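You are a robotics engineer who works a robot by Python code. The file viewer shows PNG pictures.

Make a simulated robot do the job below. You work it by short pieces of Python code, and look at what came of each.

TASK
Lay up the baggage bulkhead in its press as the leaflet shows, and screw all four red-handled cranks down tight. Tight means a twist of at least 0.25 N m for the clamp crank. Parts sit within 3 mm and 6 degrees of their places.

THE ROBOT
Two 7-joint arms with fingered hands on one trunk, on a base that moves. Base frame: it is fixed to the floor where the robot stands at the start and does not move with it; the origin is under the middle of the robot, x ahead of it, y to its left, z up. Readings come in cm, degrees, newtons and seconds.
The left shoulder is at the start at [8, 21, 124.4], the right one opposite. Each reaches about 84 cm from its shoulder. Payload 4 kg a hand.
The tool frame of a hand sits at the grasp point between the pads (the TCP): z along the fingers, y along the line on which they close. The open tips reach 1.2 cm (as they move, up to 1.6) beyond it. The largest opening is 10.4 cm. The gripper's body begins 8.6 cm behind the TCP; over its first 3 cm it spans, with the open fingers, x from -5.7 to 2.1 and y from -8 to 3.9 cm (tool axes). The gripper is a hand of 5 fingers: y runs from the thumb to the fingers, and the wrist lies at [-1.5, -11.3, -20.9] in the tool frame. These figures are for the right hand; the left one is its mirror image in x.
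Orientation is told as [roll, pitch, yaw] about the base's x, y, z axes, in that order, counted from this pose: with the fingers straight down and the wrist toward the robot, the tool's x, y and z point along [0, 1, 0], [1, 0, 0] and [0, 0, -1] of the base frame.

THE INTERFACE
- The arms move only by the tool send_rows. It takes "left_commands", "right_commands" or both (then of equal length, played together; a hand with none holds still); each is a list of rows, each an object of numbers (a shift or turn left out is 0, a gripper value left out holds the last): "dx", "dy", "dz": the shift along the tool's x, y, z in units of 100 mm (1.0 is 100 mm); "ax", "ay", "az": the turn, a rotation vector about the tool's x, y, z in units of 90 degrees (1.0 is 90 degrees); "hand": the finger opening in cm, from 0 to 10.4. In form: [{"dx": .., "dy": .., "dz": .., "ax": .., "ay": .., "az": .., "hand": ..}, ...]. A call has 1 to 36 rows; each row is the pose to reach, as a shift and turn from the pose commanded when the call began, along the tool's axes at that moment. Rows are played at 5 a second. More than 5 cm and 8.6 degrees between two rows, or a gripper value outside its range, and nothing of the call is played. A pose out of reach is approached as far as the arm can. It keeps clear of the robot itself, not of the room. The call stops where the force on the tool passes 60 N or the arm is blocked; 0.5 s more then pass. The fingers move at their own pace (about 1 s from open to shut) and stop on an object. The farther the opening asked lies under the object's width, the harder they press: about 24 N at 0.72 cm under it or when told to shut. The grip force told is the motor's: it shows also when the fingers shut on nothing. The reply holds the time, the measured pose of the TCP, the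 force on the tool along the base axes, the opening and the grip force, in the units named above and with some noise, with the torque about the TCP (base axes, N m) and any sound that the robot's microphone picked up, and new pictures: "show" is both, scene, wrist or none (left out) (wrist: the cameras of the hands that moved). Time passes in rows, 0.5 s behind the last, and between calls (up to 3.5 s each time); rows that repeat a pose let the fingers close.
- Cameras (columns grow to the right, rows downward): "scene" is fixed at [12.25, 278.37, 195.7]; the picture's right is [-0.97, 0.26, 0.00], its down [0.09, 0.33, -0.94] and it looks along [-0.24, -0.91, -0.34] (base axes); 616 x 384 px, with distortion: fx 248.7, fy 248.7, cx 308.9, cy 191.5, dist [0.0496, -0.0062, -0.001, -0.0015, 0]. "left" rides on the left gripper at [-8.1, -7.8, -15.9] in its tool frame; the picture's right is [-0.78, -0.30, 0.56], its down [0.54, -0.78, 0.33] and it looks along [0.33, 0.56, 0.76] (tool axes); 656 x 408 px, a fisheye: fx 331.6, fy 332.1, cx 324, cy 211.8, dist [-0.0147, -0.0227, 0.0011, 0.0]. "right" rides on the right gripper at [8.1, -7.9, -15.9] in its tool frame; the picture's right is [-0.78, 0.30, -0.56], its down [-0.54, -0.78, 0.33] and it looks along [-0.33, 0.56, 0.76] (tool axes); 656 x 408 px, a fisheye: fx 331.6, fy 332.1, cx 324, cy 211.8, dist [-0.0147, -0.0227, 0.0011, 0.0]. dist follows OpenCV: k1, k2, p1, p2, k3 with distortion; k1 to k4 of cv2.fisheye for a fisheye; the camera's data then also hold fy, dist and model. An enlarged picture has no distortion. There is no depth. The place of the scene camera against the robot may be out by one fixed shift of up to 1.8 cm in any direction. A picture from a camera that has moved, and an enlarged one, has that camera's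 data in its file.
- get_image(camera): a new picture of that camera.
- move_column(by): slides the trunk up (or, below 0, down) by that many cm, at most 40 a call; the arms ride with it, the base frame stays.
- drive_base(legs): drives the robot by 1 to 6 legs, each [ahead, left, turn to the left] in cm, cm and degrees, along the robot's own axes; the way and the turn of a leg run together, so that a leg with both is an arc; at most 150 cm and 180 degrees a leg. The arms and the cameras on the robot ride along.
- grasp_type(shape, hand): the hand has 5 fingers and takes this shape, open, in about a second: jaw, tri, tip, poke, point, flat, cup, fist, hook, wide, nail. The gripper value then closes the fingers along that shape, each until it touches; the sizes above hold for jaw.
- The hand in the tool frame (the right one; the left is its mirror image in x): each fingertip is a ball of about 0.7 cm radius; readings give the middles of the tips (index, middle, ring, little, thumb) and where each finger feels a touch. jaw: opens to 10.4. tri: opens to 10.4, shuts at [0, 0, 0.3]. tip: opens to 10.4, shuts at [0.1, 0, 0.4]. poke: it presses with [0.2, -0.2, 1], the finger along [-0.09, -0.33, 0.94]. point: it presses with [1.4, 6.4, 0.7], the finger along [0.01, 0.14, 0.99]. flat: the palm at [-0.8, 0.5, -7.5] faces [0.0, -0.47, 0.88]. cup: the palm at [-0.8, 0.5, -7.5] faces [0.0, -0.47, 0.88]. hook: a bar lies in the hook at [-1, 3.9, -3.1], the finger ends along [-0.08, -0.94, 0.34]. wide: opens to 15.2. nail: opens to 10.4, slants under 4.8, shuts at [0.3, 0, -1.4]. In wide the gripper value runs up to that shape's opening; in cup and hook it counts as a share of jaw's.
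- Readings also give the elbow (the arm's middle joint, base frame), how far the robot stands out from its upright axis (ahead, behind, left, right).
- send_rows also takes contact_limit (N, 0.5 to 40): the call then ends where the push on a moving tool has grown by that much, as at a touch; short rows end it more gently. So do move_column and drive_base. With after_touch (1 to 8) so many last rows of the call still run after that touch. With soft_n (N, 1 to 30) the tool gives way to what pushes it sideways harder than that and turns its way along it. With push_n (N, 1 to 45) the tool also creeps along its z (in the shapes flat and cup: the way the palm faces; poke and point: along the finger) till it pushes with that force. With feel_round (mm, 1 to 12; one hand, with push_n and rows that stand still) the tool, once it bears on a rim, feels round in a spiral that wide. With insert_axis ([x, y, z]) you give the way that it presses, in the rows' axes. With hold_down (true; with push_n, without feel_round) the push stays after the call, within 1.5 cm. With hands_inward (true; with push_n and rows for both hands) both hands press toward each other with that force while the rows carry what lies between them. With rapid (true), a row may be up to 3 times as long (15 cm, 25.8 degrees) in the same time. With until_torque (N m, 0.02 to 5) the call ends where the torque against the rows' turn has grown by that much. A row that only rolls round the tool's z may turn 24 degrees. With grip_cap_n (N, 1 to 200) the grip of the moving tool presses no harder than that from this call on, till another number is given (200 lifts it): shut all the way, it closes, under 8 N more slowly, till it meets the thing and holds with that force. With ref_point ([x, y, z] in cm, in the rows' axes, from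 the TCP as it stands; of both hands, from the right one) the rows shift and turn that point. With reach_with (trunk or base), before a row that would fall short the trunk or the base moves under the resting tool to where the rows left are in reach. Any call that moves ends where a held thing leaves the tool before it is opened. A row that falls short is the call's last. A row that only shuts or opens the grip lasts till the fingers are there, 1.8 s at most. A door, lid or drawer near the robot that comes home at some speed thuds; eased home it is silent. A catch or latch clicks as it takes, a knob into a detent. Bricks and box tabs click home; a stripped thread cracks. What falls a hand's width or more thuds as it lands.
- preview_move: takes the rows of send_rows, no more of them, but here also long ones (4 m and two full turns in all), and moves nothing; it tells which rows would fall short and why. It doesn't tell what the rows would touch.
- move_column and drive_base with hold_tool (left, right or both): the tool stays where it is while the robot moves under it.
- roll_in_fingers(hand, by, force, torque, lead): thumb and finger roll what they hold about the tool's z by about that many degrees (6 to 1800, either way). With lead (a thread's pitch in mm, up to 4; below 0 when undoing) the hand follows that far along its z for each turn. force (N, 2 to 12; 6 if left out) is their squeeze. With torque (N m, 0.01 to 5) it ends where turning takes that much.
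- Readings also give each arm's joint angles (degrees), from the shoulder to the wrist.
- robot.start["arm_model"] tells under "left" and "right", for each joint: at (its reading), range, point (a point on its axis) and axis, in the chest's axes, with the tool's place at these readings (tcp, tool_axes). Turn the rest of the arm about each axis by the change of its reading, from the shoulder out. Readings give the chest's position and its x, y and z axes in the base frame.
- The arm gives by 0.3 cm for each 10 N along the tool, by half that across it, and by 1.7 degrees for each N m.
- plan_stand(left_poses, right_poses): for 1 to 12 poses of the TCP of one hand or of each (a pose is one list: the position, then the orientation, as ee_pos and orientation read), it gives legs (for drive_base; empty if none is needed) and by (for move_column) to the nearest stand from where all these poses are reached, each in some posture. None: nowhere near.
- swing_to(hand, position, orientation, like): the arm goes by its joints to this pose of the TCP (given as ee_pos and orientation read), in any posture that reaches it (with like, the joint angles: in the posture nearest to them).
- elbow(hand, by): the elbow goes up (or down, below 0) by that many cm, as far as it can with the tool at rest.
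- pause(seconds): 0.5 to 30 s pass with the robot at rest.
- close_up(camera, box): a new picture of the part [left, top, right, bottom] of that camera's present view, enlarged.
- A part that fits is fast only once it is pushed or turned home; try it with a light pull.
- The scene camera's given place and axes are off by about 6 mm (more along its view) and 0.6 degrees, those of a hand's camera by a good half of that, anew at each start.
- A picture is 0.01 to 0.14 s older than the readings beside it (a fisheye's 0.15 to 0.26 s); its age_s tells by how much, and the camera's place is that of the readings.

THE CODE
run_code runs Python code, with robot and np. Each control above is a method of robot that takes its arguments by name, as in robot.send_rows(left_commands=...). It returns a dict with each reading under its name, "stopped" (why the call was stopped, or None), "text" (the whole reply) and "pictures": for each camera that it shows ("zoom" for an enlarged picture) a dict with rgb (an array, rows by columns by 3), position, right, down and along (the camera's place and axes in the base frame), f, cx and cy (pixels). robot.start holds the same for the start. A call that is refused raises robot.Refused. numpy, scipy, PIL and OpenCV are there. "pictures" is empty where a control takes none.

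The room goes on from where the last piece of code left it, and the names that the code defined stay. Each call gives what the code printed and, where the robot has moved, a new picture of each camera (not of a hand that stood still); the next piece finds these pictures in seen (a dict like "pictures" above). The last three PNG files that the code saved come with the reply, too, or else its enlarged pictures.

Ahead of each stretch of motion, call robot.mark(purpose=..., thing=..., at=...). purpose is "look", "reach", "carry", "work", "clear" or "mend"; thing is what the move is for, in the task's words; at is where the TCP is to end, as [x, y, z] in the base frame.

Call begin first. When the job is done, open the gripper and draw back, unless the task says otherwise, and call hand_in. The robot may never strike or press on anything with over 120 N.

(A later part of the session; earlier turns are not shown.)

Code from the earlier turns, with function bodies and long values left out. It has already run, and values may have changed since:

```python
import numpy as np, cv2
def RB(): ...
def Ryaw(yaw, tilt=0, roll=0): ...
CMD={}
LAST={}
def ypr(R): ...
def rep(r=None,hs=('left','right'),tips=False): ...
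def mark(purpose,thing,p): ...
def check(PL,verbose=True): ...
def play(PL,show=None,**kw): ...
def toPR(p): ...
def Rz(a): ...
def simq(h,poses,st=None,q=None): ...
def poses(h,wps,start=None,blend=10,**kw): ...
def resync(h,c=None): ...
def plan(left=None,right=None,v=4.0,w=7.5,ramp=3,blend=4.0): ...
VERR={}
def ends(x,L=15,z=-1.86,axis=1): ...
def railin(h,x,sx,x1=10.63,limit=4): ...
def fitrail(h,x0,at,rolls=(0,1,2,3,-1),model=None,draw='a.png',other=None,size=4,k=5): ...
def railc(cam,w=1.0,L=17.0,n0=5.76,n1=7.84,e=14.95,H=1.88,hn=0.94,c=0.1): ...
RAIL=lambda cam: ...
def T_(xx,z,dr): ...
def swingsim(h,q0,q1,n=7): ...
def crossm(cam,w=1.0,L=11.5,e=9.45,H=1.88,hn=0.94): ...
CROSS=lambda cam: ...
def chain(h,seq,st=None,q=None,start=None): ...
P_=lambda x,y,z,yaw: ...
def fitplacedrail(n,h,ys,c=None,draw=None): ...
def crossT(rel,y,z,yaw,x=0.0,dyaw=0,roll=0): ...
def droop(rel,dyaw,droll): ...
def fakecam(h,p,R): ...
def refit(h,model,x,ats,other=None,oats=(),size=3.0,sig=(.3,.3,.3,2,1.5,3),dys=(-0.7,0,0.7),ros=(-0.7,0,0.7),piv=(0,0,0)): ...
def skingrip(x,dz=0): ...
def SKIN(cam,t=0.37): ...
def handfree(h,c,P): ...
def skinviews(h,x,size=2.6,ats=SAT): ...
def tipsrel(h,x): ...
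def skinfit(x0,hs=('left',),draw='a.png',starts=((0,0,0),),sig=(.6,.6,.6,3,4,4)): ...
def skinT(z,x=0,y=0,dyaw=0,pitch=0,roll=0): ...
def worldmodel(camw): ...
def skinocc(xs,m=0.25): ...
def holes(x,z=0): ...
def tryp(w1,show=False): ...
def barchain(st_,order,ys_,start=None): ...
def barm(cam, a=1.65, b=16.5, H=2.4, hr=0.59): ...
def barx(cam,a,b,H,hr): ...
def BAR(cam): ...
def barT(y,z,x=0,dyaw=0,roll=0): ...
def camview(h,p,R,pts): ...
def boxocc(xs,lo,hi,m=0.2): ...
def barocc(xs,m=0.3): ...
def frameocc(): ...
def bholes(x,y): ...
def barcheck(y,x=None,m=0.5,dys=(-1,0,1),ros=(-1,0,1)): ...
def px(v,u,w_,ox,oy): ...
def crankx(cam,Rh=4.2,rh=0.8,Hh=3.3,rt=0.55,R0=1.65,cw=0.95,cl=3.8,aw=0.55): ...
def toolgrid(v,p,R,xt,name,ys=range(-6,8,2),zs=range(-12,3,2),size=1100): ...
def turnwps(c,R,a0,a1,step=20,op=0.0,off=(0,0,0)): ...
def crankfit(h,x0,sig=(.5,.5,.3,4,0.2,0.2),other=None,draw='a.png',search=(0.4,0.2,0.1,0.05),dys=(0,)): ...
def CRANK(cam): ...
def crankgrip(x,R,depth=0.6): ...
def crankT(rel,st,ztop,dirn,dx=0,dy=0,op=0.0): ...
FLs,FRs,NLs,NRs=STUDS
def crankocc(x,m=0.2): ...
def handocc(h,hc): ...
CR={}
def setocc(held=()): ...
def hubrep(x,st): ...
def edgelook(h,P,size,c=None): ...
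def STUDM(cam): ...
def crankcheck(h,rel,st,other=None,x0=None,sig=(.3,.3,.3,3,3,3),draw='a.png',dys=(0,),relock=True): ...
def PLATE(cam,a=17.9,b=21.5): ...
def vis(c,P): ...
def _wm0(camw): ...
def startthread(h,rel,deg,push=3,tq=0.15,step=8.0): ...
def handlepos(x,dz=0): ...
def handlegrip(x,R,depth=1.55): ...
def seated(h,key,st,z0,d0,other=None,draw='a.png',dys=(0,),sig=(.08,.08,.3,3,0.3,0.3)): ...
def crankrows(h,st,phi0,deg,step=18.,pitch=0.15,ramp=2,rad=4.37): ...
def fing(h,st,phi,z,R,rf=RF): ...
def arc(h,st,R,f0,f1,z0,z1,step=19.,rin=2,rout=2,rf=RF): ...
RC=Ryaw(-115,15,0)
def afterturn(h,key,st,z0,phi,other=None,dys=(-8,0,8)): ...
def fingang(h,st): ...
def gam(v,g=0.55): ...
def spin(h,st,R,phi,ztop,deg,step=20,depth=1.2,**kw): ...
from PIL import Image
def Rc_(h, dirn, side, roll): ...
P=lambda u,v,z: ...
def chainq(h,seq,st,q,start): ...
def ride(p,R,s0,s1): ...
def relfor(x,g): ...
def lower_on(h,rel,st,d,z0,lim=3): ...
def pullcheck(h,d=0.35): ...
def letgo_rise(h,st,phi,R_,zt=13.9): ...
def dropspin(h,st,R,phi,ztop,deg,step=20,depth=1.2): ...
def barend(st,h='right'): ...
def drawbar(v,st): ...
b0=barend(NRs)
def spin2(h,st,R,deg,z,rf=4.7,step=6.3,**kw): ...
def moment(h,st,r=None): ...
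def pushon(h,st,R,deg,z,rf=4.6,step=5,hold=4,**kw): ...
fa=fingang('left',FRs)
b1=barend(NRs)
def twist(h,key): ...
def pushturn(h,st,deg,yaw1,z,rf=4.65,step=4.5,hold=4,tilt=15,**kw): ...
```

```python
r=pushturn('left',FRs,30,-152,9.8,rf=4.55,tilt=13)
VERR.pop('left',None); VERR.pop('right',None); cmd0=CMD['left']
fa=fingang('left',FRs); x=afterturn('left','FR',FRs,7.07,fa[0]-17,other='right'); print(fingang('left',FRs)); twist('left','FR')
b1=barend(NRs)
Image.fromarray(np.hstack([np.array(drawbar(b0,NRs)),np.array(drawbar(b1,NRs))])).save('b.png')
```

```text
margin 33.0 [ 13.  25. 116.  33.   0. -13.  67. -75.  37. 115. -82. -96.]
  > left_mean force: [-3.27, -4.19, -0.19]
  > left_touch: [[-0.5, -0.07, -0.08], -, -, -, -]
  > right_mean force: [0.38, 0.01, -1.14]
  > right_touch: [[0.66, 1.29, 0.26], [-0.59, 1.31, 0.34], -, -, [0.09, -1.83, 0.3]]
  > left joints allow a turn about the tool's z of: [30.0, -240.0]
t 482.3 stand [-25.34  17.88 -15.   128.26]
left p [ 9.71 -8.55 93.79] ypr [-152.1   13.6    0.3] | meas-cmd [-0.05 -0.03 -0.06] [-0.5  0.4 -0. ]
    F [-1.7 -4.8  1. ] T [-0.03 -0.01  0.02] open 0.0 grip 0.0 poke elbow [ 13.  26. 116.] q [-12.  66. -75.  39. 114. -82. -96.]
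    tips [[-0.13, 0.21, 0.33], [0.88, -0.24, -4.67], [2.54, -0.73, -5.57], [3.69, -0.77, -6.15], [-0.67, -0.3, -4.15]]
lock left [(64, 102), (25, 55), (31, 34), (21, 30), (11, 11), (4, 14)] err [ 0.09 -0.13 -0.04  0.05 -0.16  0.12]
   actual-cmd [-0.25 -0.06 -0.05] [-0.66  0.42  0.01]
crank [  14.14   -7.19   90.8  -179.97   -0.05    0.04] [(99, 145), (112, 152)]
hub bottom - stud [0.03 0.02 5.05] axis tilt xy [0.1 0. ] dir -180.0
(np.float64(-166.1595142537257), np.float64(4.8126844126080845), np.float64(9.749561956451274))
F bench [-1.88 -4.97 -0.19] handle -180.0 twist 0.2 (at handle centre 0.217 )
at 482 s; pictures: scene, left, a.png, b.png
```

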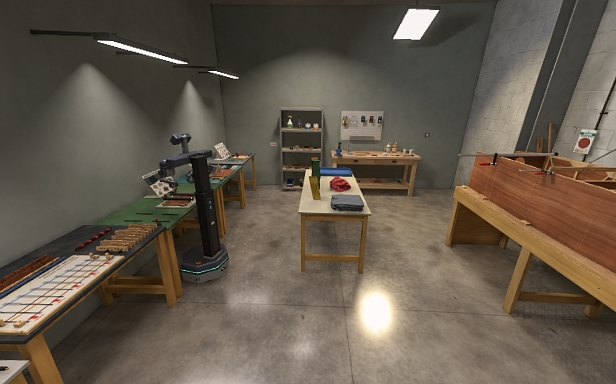

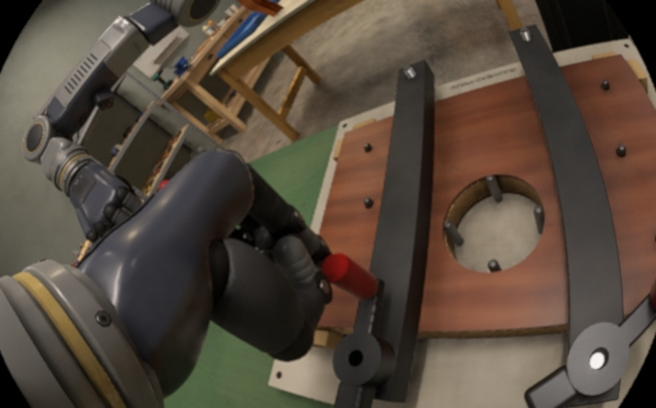

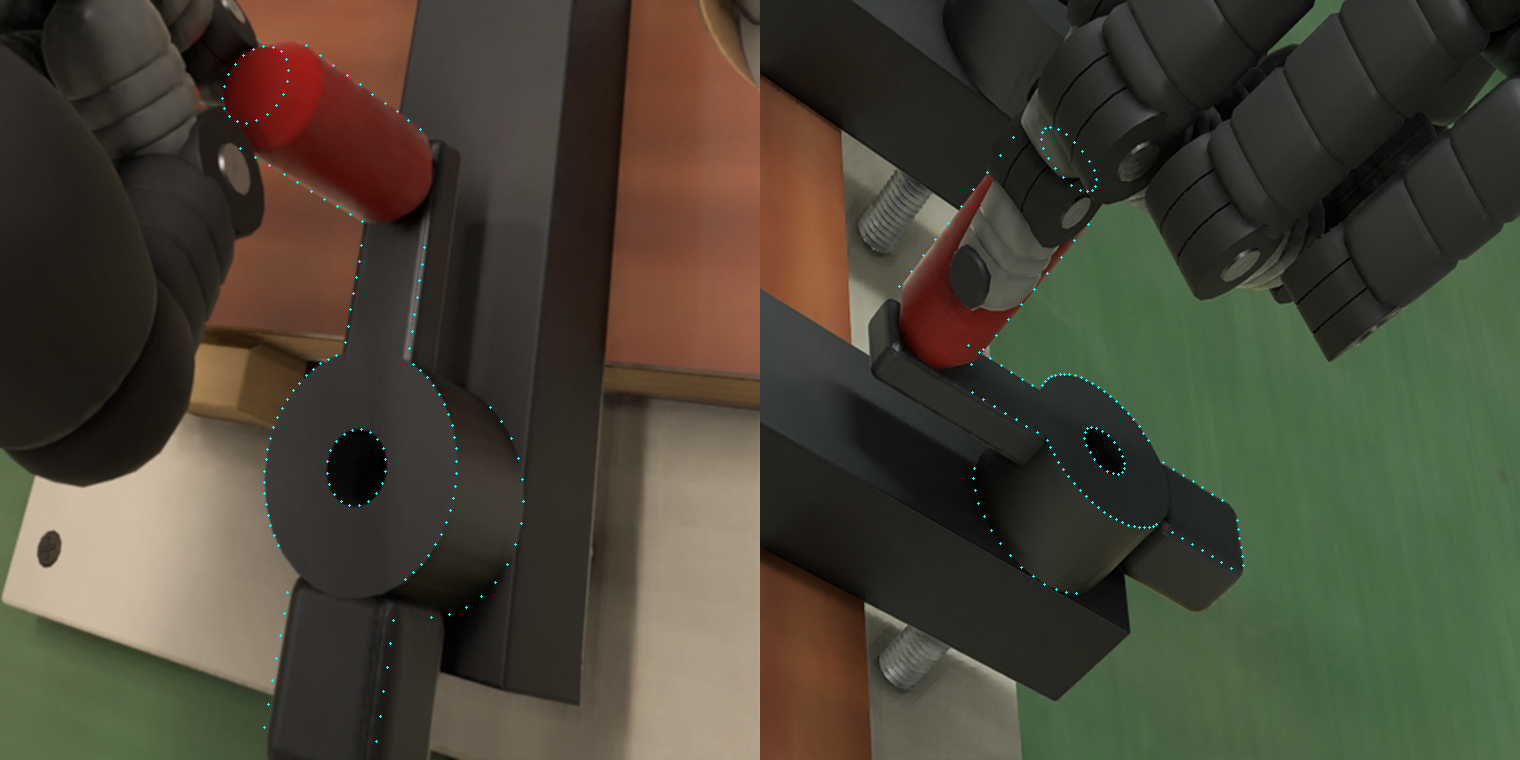

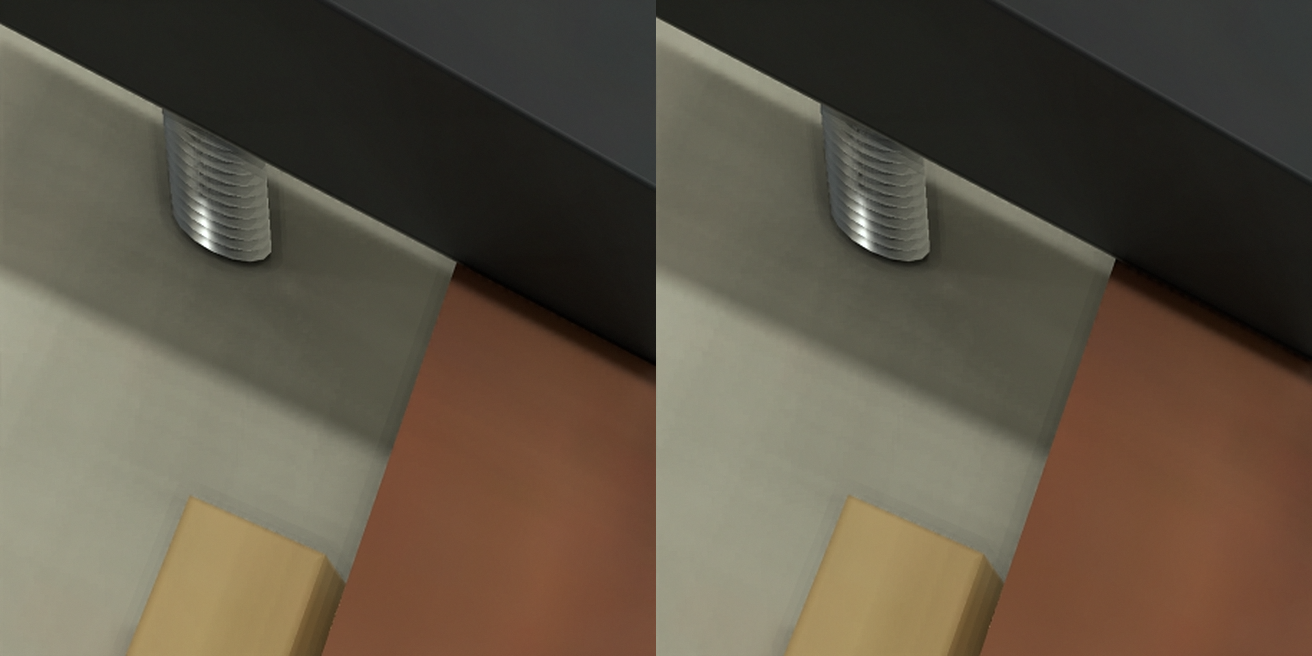

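```python
r=pushturn('left',FRs,44,-160,9.75,rf=4.35,tilt=12)
VERR.pop('left',None); VERR.pop('right',None)
fa=fingang('left',FRs); x=afterturn('left','FR',FRs,7.04,fa[0]-12,other='right'); print(fingang('left',FRs)); twist('left','FR')
b1=barend(NRs)
Image.fromarray(np.hstack([np.array(drawbar(b0,NRs)),np.array(drawbar(b1,NRs))])).save('b.png')
```

```text
margin 26.0 [  13.   26.  116.   26.    0.  -11.   67.  -76.   37.  114.  -89. -102.]
  > left_mean force: [-8.8, -2.93, -1.16]
  > left_touch: [[-0.25, -0.13, 0.25], -, -, -, -]
  > right_mean force: [-0.16, 0.02, -1.29]
  > right_touch: [[0.62, 1.48, 0.32], [-0.73, 1.23, 0.3], -, -, [0.12, -1.83, 0.27]]
  > left joints allow a turn about the tool's z of: [40.0, -260.0]
t 485.3 stand [-25.34  17.88 -15.   128.27]
left p [10.16 -5.23 93.92] ypr [-160.    11.8   -0.3] | meas-cmd [-0.23  0.02  0.12] [ 0.3 -0.1 -0.1]
    F [-7.6 -5.1 -1.2] T [-0.03  0.01  0.03] open 0.0 grip 0.1 poke elbow [ 14.  27. 116.] q [ -10.   67.  -77.   40.  114.  -88. -101.]
    tips [[-0.15, 0.05, 0.29], [0.88, -0.24, -4.67], [2.54, -0.73, -5.57], [3.69, -0.77, -6.15], [-0.67, -0.3, -4.15]]
lock left [(32, 84), (46, 82), (23, 32), (20, 33), (20, 35), (15, 15)] err [ 0.08 -0.11  0.    0.04 -0.13  0.  ]
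   actual-cmd [-0.36 -0.04  0.08] [ 0.22 -0.06 -0.06]
crank [ 14.14  -7.21  90.8  140.6   -0.13   0.05] [(89, 152), (106, 152)]
hub bottom - stud [0.03 0.01 5.05] axis tilt xy [ 0.1 -0. ] dir 140.6
(np.float64(152.50464022680114), np.float64(4.6404905335443), np.float64(9.831606766578162))
F bench [-7.54 -5.4  -1.16] handle 140.6 twist 0.37 (at handle centre 0.392 )
at 485 s; pictures: scene, left, a.png, b.png
```

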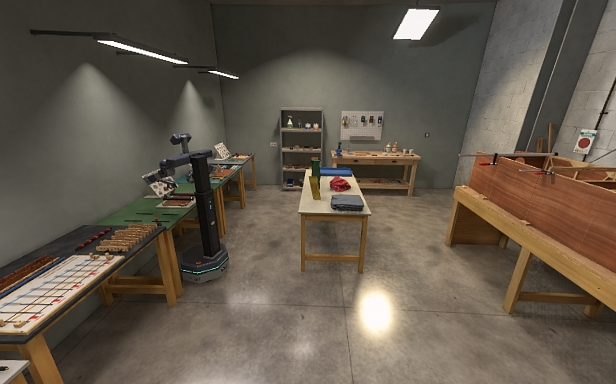

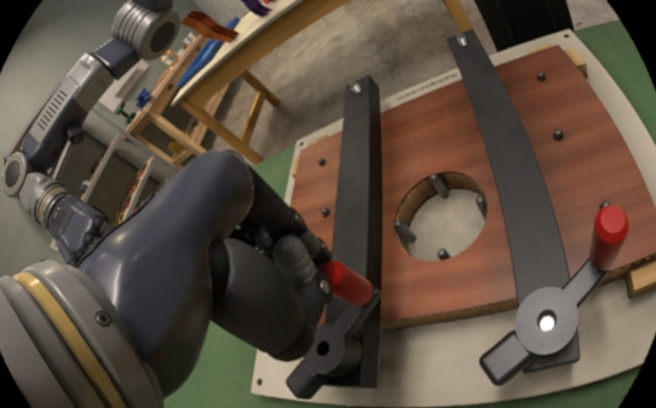

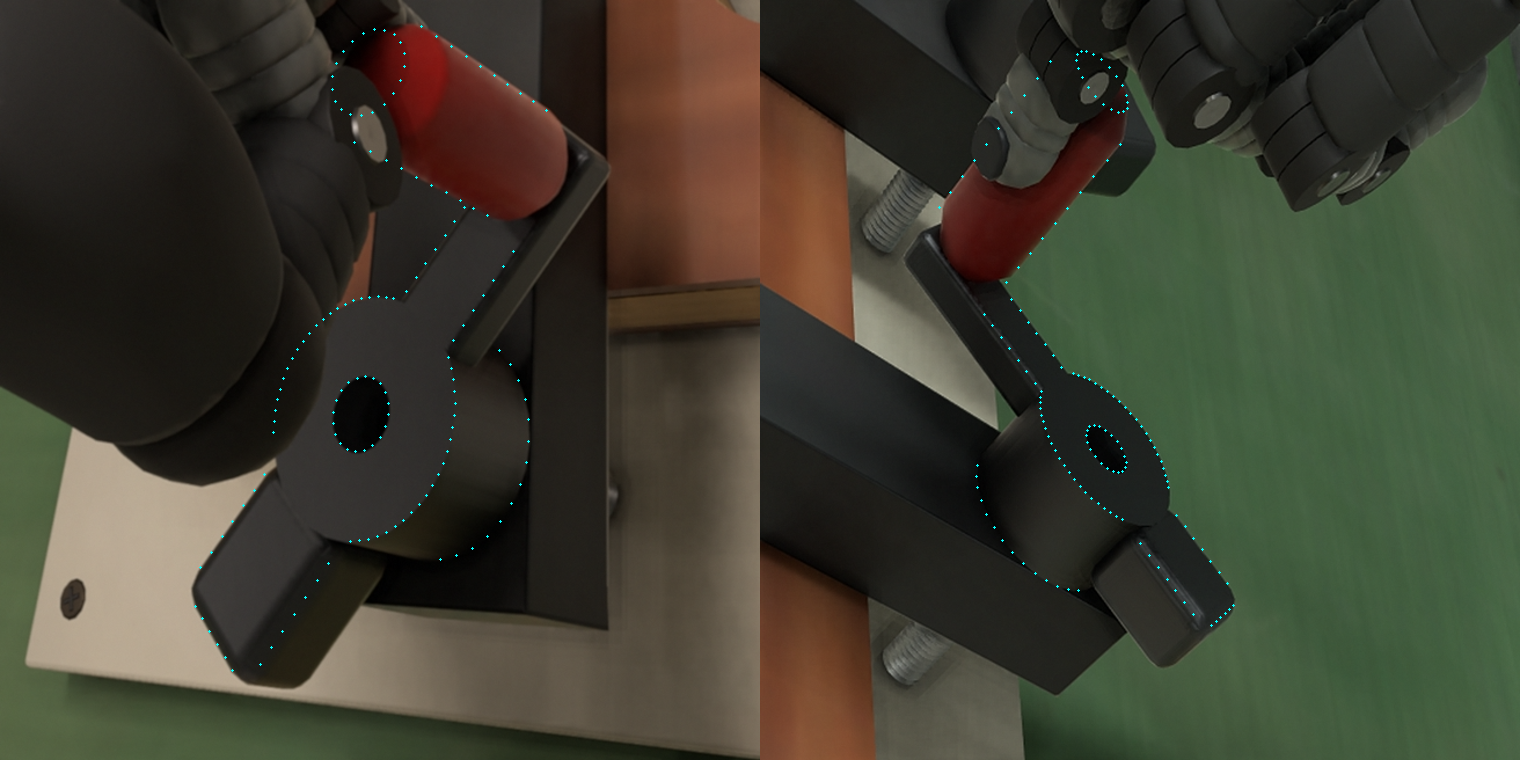

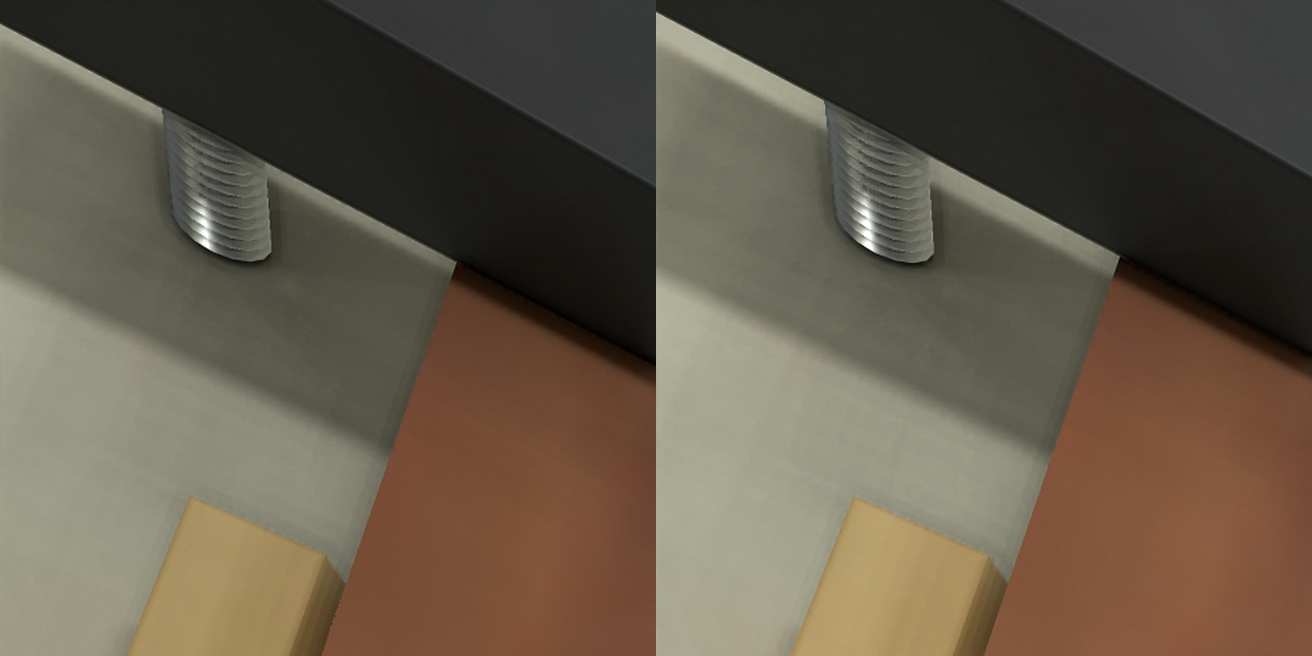

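```python
def backoff(h,st,deg=15):
    f0,r0,z0=fingang(h,st); R=CMD[h][1]
    return [fing(h,st,f0+deg*0.5,z0,R,r0),fing(h,st,f0+deg,z0+0.2,R,r0),fing(h,st,f0+deg+3,z0+1.3,R,r0)]
R2_=Ryaw(-35,15,0)
b=backoff('left',FRs); top=fing('left',FLs,156,13.3,R2_)
st0=(b[-1][0],b[-1][1])
ps=poses('left',[(b[-1][0]+[0,0,2.8],b[-1][1],0.0),(top[0],R2_,0.0)],start=st0,blend=2)
print(len(ps), type(ps[0]), len(ps[0]))
old=CMD['left']; CMD['left']=st0; PL=plan(left=[(b[-1][0]+[0,0,3.0],Rz(12)@b[-1][1],0.0),(top[0]+[0,0,0.6],Rz(-8)@R2_,0.0),(top[0],R2_,0.0)],blend=2); CMD['left']=old
rows=[(p,R,0.0) for p,R in b]+PL['left']; s=simq('left',rows); print(len(rows),s[:,3].min().round(),s[:,4].max().round(2),s[-1].round())
print(np.array([np.r_[toPR(p[0]),ypr(p[1])] for p in rows]).round(1))
rows2=arc('left',FLs,R2_,156,-65,9.9,9.8,step=10); s2=simq('left',rows2,q=np.radians(s[-1,5:])); print(s2[:,3].min().round(),s2[:,4].max().round(2),s2[:,2].min())
```

```text
25 <class 'tuple'> 3
27 21.0 0.0 [  -3.   46.  102.   22.    0.   53.   25. -113.  125.  -14.  -78.   49.]
[[   9.9   -5.4   10.1 -160.    11.9   -0.2]
 [   9.8   -6.    10.3 -160.    11.9   -0.2]
 [   9.7   -6.3   11.4 -160.    11.9   -0.2]
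 [   9.7   -6.3   11.6 -159.3   11.9   -0.2]
 [   9.7   -6.3   12.  -157.8   11.9   -0.2]
 [   9.7   -6.3   12.5 -155.6   11.9   -0.2]
 [   9.7   -6.3   13.1 -153.3   11.9   -0.2]
 [   9.7   -6.1   13.6 -150.1   11.9   -0.2]
 [   9.7   -5.6   14.2 -144.2   12.    -0. ]
 [   9.8   -4.7   14.4 -137.    12.1    0.1]
 [   9.8   -3.7   14.4 -129.8   12.3    0.3]
 [   9.9   -2.6   14.4 -122.7   12.5    0.4]
 [   9.9   -1.6   14.4 -115.5   12.7    0.5]
 [  10.    -0.6   14.3 -108.3   13.     0.6]
 [  10.     0.5   14.3 -101.1   13.2    0.7]
 [  10.1    1.5   14.3  -93.9   13.4    0.7]
 [  10.1    2.5   14.3  -86.7   13.7    0.7]
 [  10.1    3.5   14.3  -79.5   13.9    0.7]
 [  10.2    4.6   14.3  -72.3   14.2    0.6]
 [  10.2    5.6   14.2  -65.1   14.4    0.5]
 [  10.3    6.6   14.2  -57.8   14.6    0.4]
 [  10.3    7.6   14.2  -50.6   14.8    0.2]
 [  10.4    8.5   14.1  -43.4   15.     0. ]
 [  10.4    8.7   13.9  -38.6   15.     0. ]
 [  10.4    8.7   13.7  -36.2   15.     0. ]
 [  10.4    8.7   13.6  -35.2   15.     0. ]
 [  10.4    8.7   13.6  -35.    15.     0. ]]
24.0 0.0 102.56005698603772
at 485 s; pictures: none, as the robot has not moved
```

```python
R2_=Ryaw(-50,15,0); top=fing('left',FLs,156,13.0,R2_)
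old=CMD['left']; CMD['left']=st0; PL=plan(left=[(b[-1][0]+[0,0,2.8],Rz(14)@b[-1][1],0.0),(top[0]+[0,0,0.6],Rz(-8)@R2_,0.0),(top[0],R2_,0.0)],blend=2,w=8.2,ramp=2); CMD['left']=old
rows=[(p,R,0.0) for p,R in b]+PL['left']; s=simq('left',rows); print(len(rows),s[:,3].min().round(),s[:,4].max().round(2),s[-1].round()); assert check({'left':rows})
mark('reach','crank',top[0]); r=play({'left':rows}); rep(r,('left',),True)
VERR.pop('left',None); resync('left'); VERR.pop('right',None)
x=afterturn('left','FL',FLs,7.12,123,other='right',dys=(0,)); print(fingang('left',FLs))
xx=seated('left','FR',FRs,7.04,140.6,other='right',draw='b.png')
```

```text
22 22.0 0.0 [  -2.   50.  104.   22.    0.   62.   33. -114.  125.    3.  -63.   35.]
  > right_touch: [[0.7, 1.36, 0.42], [-0.71, 1.39, 0.26], -, -, [-0.03, -1.67, 0.32]]
  > left joints allow a turn about the tool's z of: [250.0, -180.0]
t 490.0 stand [-25.34  17.88 -15.   128.12]
left p [10.94  8.65 97.2 ] ypr [-50.   14.8   0.3] | meas-cmd [0.63 0.36 0.15] [ 0.3 -0.1  0.1]
    F [-1.1 -0.4  0.4] T [ 0.02 -0.    0.  ] open 0.0 grip 0.1 poke elbow [ -3.  50. 103.] q [  63.   32. -114.  126.    4.  -64.   32.]
    tips [[-0.27, -0.21, 0.22], [0.88, -0.24, -4.67], [2.54, -0.73, -5.57], [3.69, -0.77, -6.15], [-0.67, -0.3, -4.15]]
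left cam-cmd [0.56 0.25 0.  ] [ 0.38 -0.19 -0.06] cam-meas [-0.06 -0.11 -0.15]
lock left [(56, 80), (32, 35), (29, 43), (21, 23), (11, 16), (9, 10)] err [ 0.14 -0.04 -0.05 -0.08 -0.12  0.01]
   actual-cmd [ 0.08 -0.12  0.13] [-0.14 -0.07 -0.04]
crank [ 14.15   6.39  90.88 121.42   0.23  -0.18] [(91, 152), (27, 44)]
hub bottom - stud [0.01 0.   5.13] axis tilt xy [-0.3  0.1] dir 121.4
(np.float64(150.4326594853197), np.float64(3.887931875368243), np.float64(13.131255309120462))
crank [ 14.14  -7.19  90.8  140.1    0.06   0.01] [(82, 152), (137, 152)]
hub bottom - stud [0.03 0.02 5.04] axis tilt xy [-0.  0.] dir 140.1
at 490 s; pictures: scene, left, a.png, b.png
```

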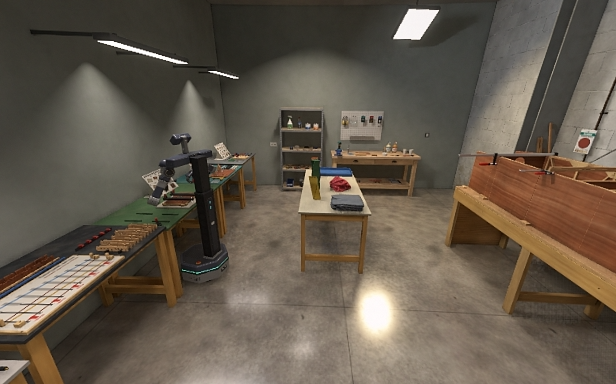

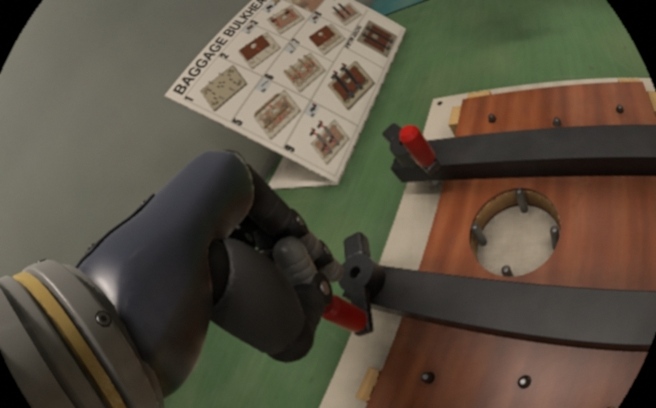

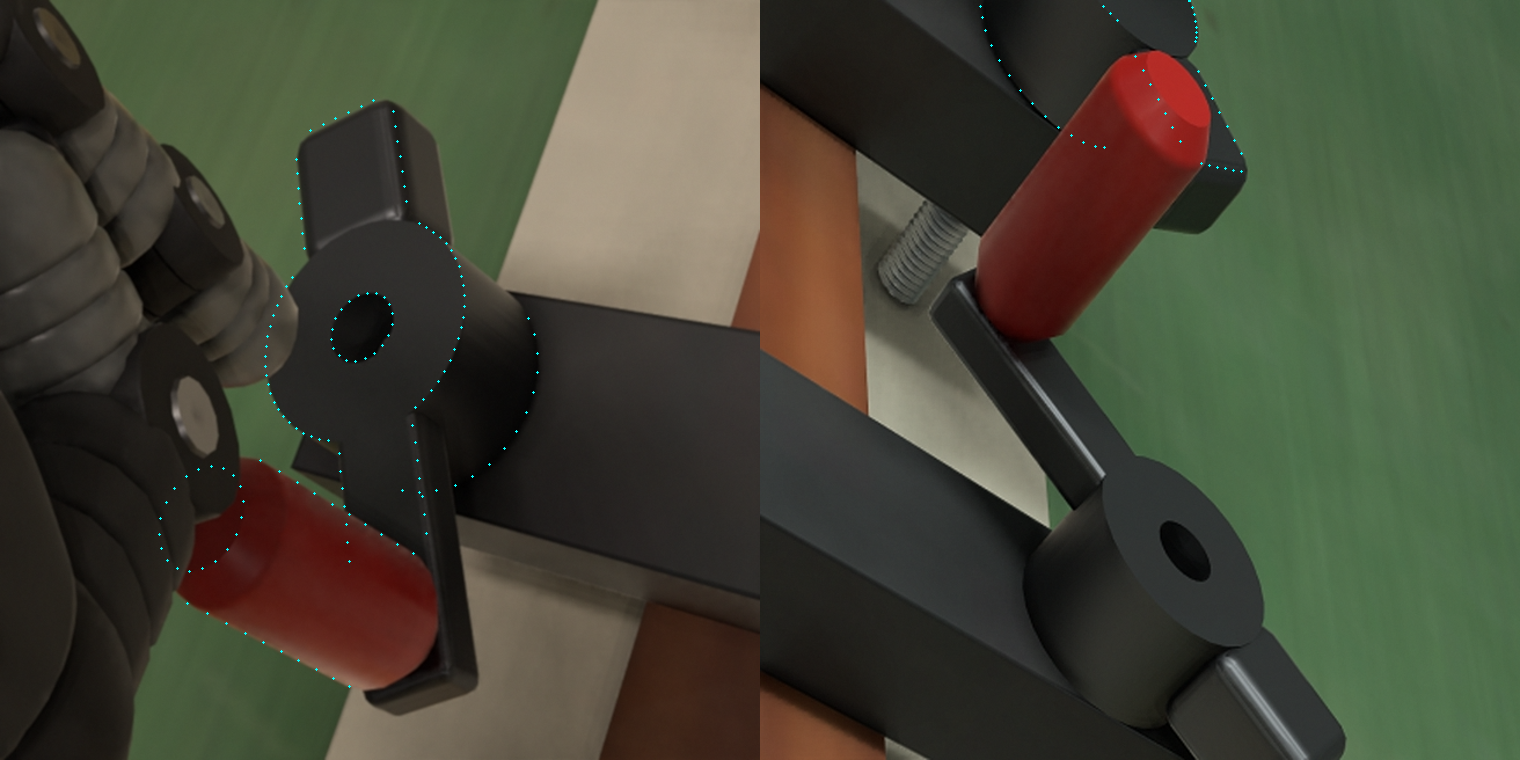

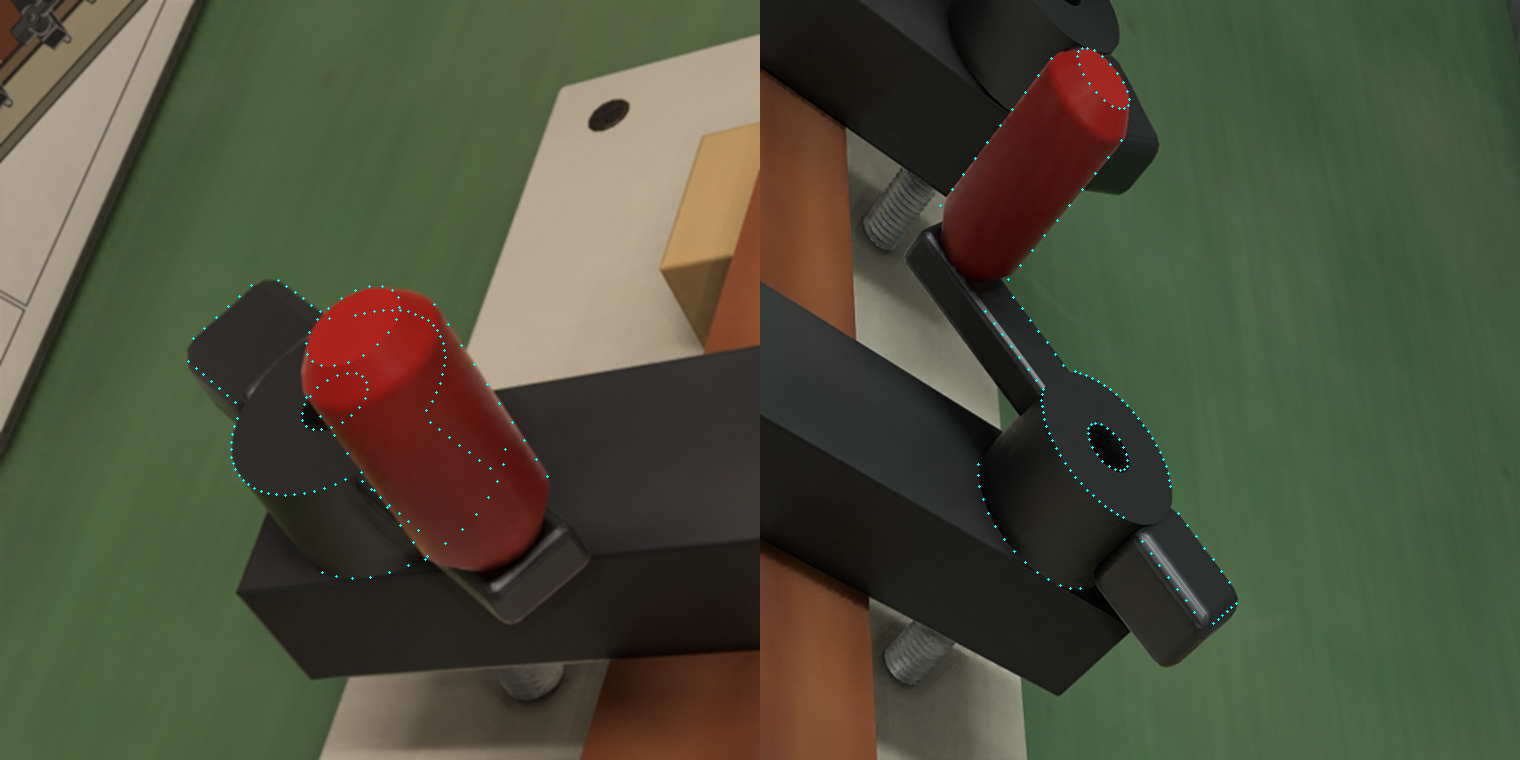

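```python
def droppush(h,st,R,phi,ztop,deg,step=16,depth=1.25,hold=3):
    f0,r0,z0=fingang(h,st); zt=ztop+4.0-depth
    drop=[fing(h,st,phi+33,z0+(zt-z0)*t,R,r0+(4.5-r0)*min(1,1.5*t)) for t in (0.25,0.65,0.92)]
    rows=drop+arc(h,st,R,phi+33,phi+17-deg,zt,zt-0.15*deg/360,step=step,rin=3,rout=4,rf=4.5); rows+=[rows[-1]]*hold
    s=simq(h,rows); print(len(rows),s[:,3].min().round(),s[:,2].min().round()); assert len(rows)<=36 and s[:,3].min()>3 and s[:,4].max()<0.1 and check({h:rows})
    mark('work','crank',rows[-1][0]); r=play({h:rows}); rep(r,(h,),True); return r
r=droppush('left',FLs,R2_,121.4,7.13,160)
VERR.pop('left',None); VERR.pop('right',None)
fa=fingang('left',FLs); x=afterturn('left','FL',FLs,7.06,fa[0]-17); print(fingang('left',FLs)); twist('left','FL')
```

```text
20 23.0 103.0
  > left_mean force: [0.93, 1.42, 0.26]
  > left_touch: [[-0.78, 0.66, -0.37], -, -, -, -]
  > right_mean force: [-0.16, 0.55, -1.64]
  > right_touch: [[0.68, 1.32, 0.46], [-0.59, 1.38, 0.31], -, -, [0.13, -1.77, 0.31]]
  > left joints allow a turn about the tool's z of: [40.0, -100.0]
t 494.1 stand [-25.34  17.88 -15.   128.12]
left p [18.63  5.22 93.82] ypr [-49.8  15.    0.2] | meas-cmd [ 0.11  0.37 -0.04] [ 0.1 -0.1  0.3]
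    F [1.  1.9 0.3] T [-0.    0.01 -0.02] open 0.0 grip 0.1 poke elbow [  3.  47. 105.] q [ 46.  38. -98. 108.  13. -53.  33.]
    tips [[-0.18, 0.11, 0.37], [0.88, -0.24, -4.67], [2.54, -0.73, -5.57], [3.69, -0.77, -6.15], [-0.67, -0.3, -4.15]]
lock left [(55, 82), (16, 23), (10, 12), (15, 18), (10, 10), (1, 6)] err [ 0.   -0.05  0.04 -0.05 -0.08 -0.06]
   actual-cmd [0.07 0.24 0.02] [ 0.07 -0.07  0.34]
crank [ 14.18   6.36  90.81 -38.89  -0.07   0.11] [(109, 152)]
hub bottom - stud [ 0.04 -0.02  5.05] axis tilt xy [-0.1 -0. ] dir -38.9
(np.float64(-18.424715656707953), np.float64(4.484742206972807), np.float64(9.833006316892096))
F bench [0.47 1.63 0.26] handle -38.9 twist 0.074 (at handle centre 0.068 )
at 494 s; pictures: scene, left, a.png
```

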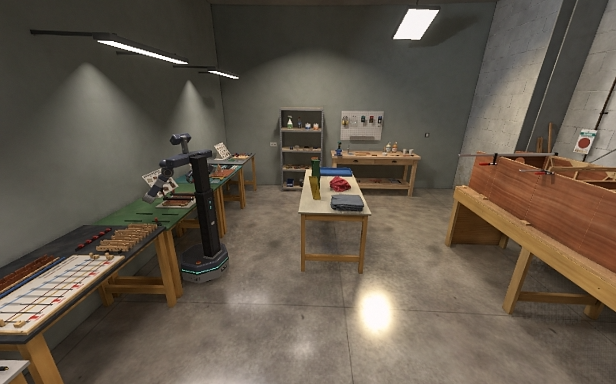

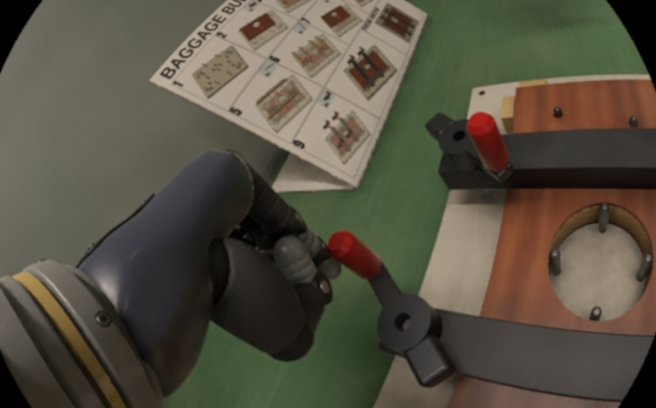

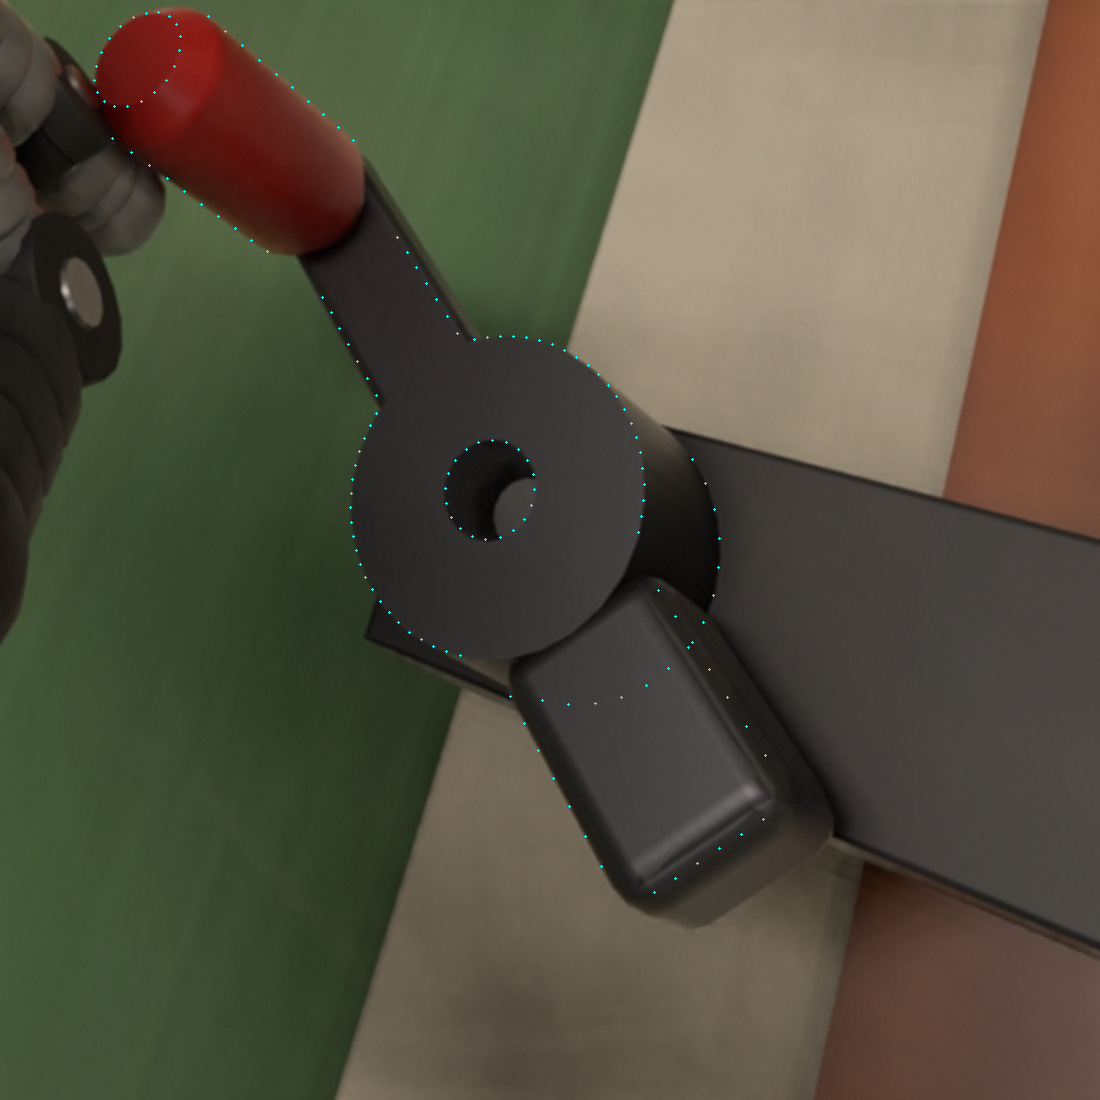

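```python
r=pushturn('left',FLs,78,-75,9.8,rf=4.45,tilt=14,step=6.5)
VERR.pop('left',None); VERR.pop('right',None)
fa=fingang('left',FLs); x=afterturn('left','FL',FLs,7.04,fa[0]-14); print(fingang('left',FLs)); twist('left','FL')
```

```text
margin 41.0 [   9.   48.  111.   44.    0.   39.   54. -102.  103.   42.  -39.   14.]
  > left_mean force: [3.93, -6.37, 0.17]
  > left_touch: [[-0.36, 0.08, -0.05], -, -, -, -]
  > right_mean force: [0.11, 0.19, -1.52]
  > right_touch: [[0.67, 1.35, 0.4], [-0.63, 1.44, 0.28], -, -, [0.1, -1.65, 0.32]]
  > left joints allow a turn about the tool's z of: [20.0, -110.0]
t 497.6 stand [-25.34  17.88 -15.   128.21]
left p [14.12  1.76 93.89] ypr [-74.9  14.2   0. ] | meas-cmd [ 0.25 -0.23  0.04] [-0.2 -0.1  0.1]
    F [ 4.7 -5.4  0.1] T [-0.01  0.01  0.03] open 0.0 grip 0.1 poke elbow [  9.  48. 110.] q [  40.   53. -102.  104.   41.  -39.   13.]
    tips [[-0.19, 0.25, 0.36], [0.88, -0.24, -4.67], [2.54, -0.73, -5.57], [3.69, -0.77, -6.15], [-0.67, -0.3, -4.15]]
lock left [(50, 79), (45, 66), (7, 16), (12, 18), (12, 18), (10, 19)] err [-0.01 -0.18  0.04  0.03 -0.25  0.08]
   actual-cmd [ 0.09 -0.37 -0.09] [-0.23 -0.11  0.02]
crank [  14.17    6.33   90.78 -107.35    0.1    -0.  ] [(119, 145)]
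hub bottom - stud [ 0.02 -0.05  5.03] axis tilt xy [-0.  -0.1] dir -107.4
(np.float64(-94.81325738775654), np.float64(4.806335550424983), np.float64(9.712445534742358))
F bench [ 5.64 -4.92  0.17] handle -107.4 twist 0.272 (at handle centre 0.299 )
at 498 s; pictures: scene, left, a.png
```

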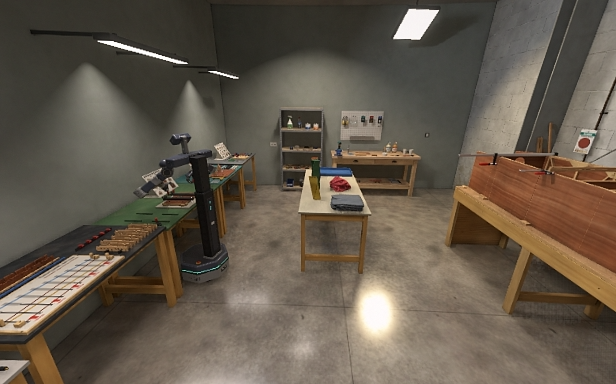

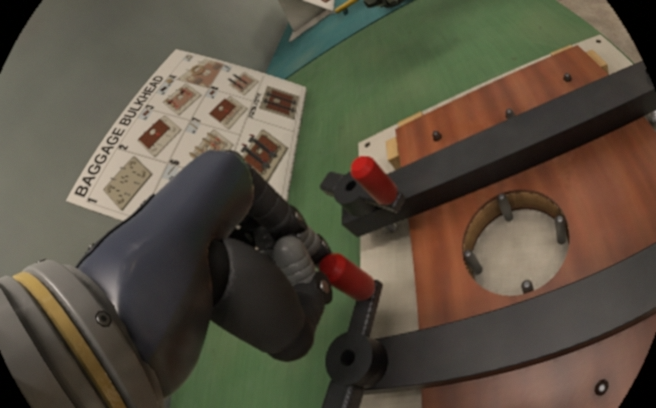

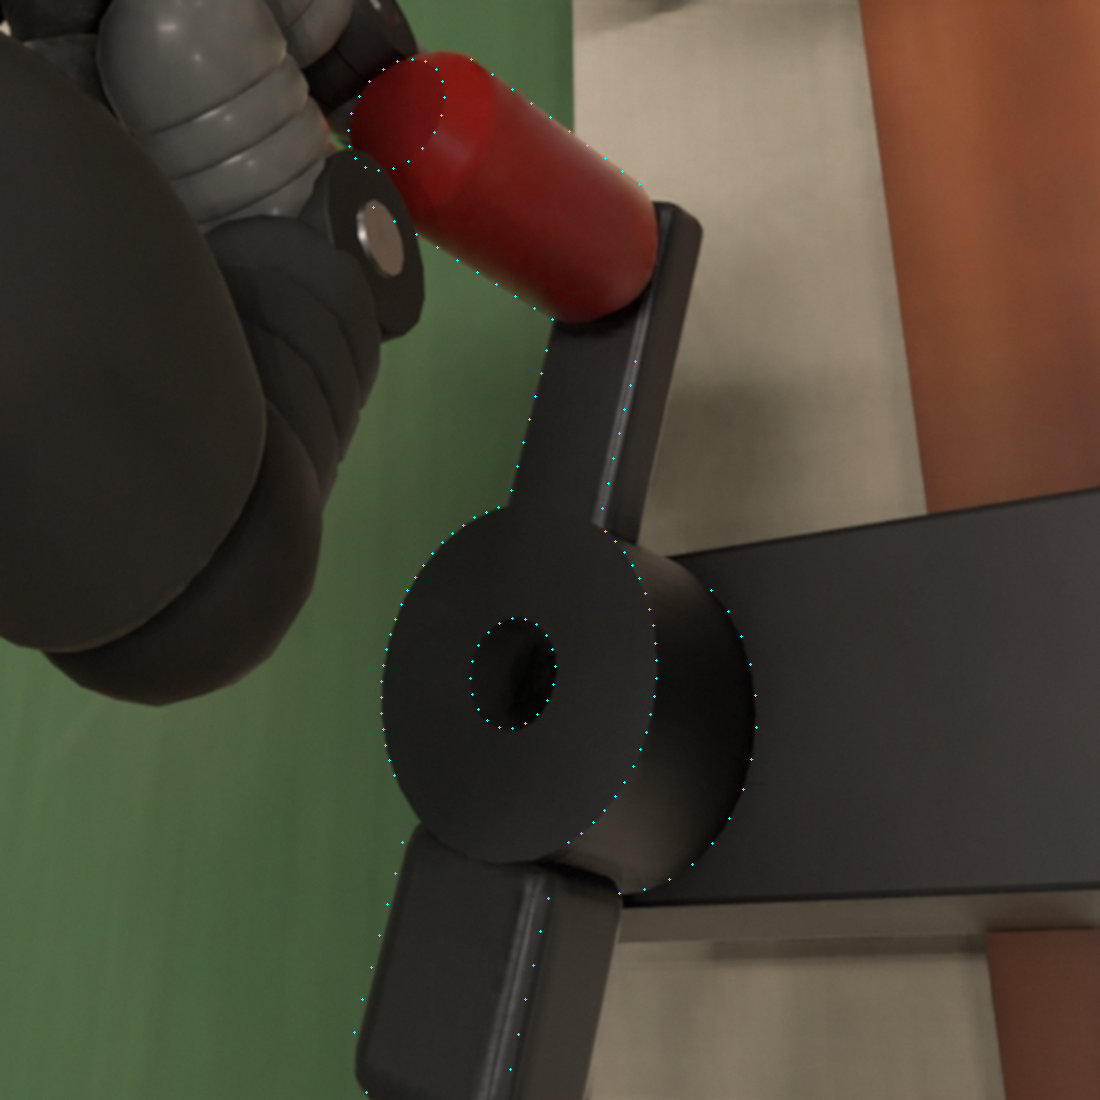

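```python
r=pushturn('left',FLs,29,-85,9.75,rf=4.4,tilt=14,step=5)
VERR.pop('left',None); VERR.pop('right',None)
fa=fingang('left',FLs); x=afterturn('left','FL',FLs,7.03,fa[0]-12); print(fingang('left',FLs)); twist('left','FL')
```

```text
margin 41.0 [  11.   49.  114.   41.    0.   39.   61. -106.  103.   58.  -31.    0.]
  > left_mean force: [-0.57, -9.87, -0.09]
  > left_touch: [[-0.54, -0.3, -0.08], -, -, -, -]
  > right_mean force: [-0.31, 0.05, -1.2]
  > right_touch: [[0.67, 1.49, 0.38], [-0.59, 1.43, 0.41], -, -, [0.13, -1.66, 0.28]]
  > left joints allow a turn about the tool's z of: [10.0, -120.0]
t 500.0 stand [-25.33  17.89 -15.   128.26]
left p [12.05  2.82 93.84] ypr [-84.8  13.9  -0.2] | meas-cmd [0.13 0.1  0.04] [0.1 0.2 0.2]
    F [ 4.5 -8.  -0.4] T [0.01 0.01 0.06] open 0.0 grip 0.1 poke elbow [ 11.  49. 115.] q [  40.   62. -107.  104.   57.  -31.    2.]
    tips [[-0.19, -0.13, 0.27], [0.88, -0.24, -4.67], [2.54, -0.73, -5.57], [3.69, -0.77, -6.15], [-0.67, -0.3, -4.15]]
lock left [(67, 96), (29, 50), (14, 16), (16, 24), (6, 16), (6, 12)] err [ 0.4  -0.21 -0.04  0.24  0.04  0.14]
   actual-cmd [-0.02 -0.13 -0.19] [-0.29  0.18 -0.03]
crank [  14.22    6.26   90.51 -140.61    0.21    0.32] [(116, 152)]
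hub bottom - stud [ 0.08 -0.13  4.76] axis tilt xy [-0.4  0.1] dir -140.6
(np.float64(-123.15797027571132), np.float64(4.5230379026384115), np.float64(9.557639145575095))
F bench [ 2.37 -9.6  -0.09] handle -140.6 twist 0.352 (at handle centre 0.39 )
at 500 s; pictures: scene, left, a.png
```

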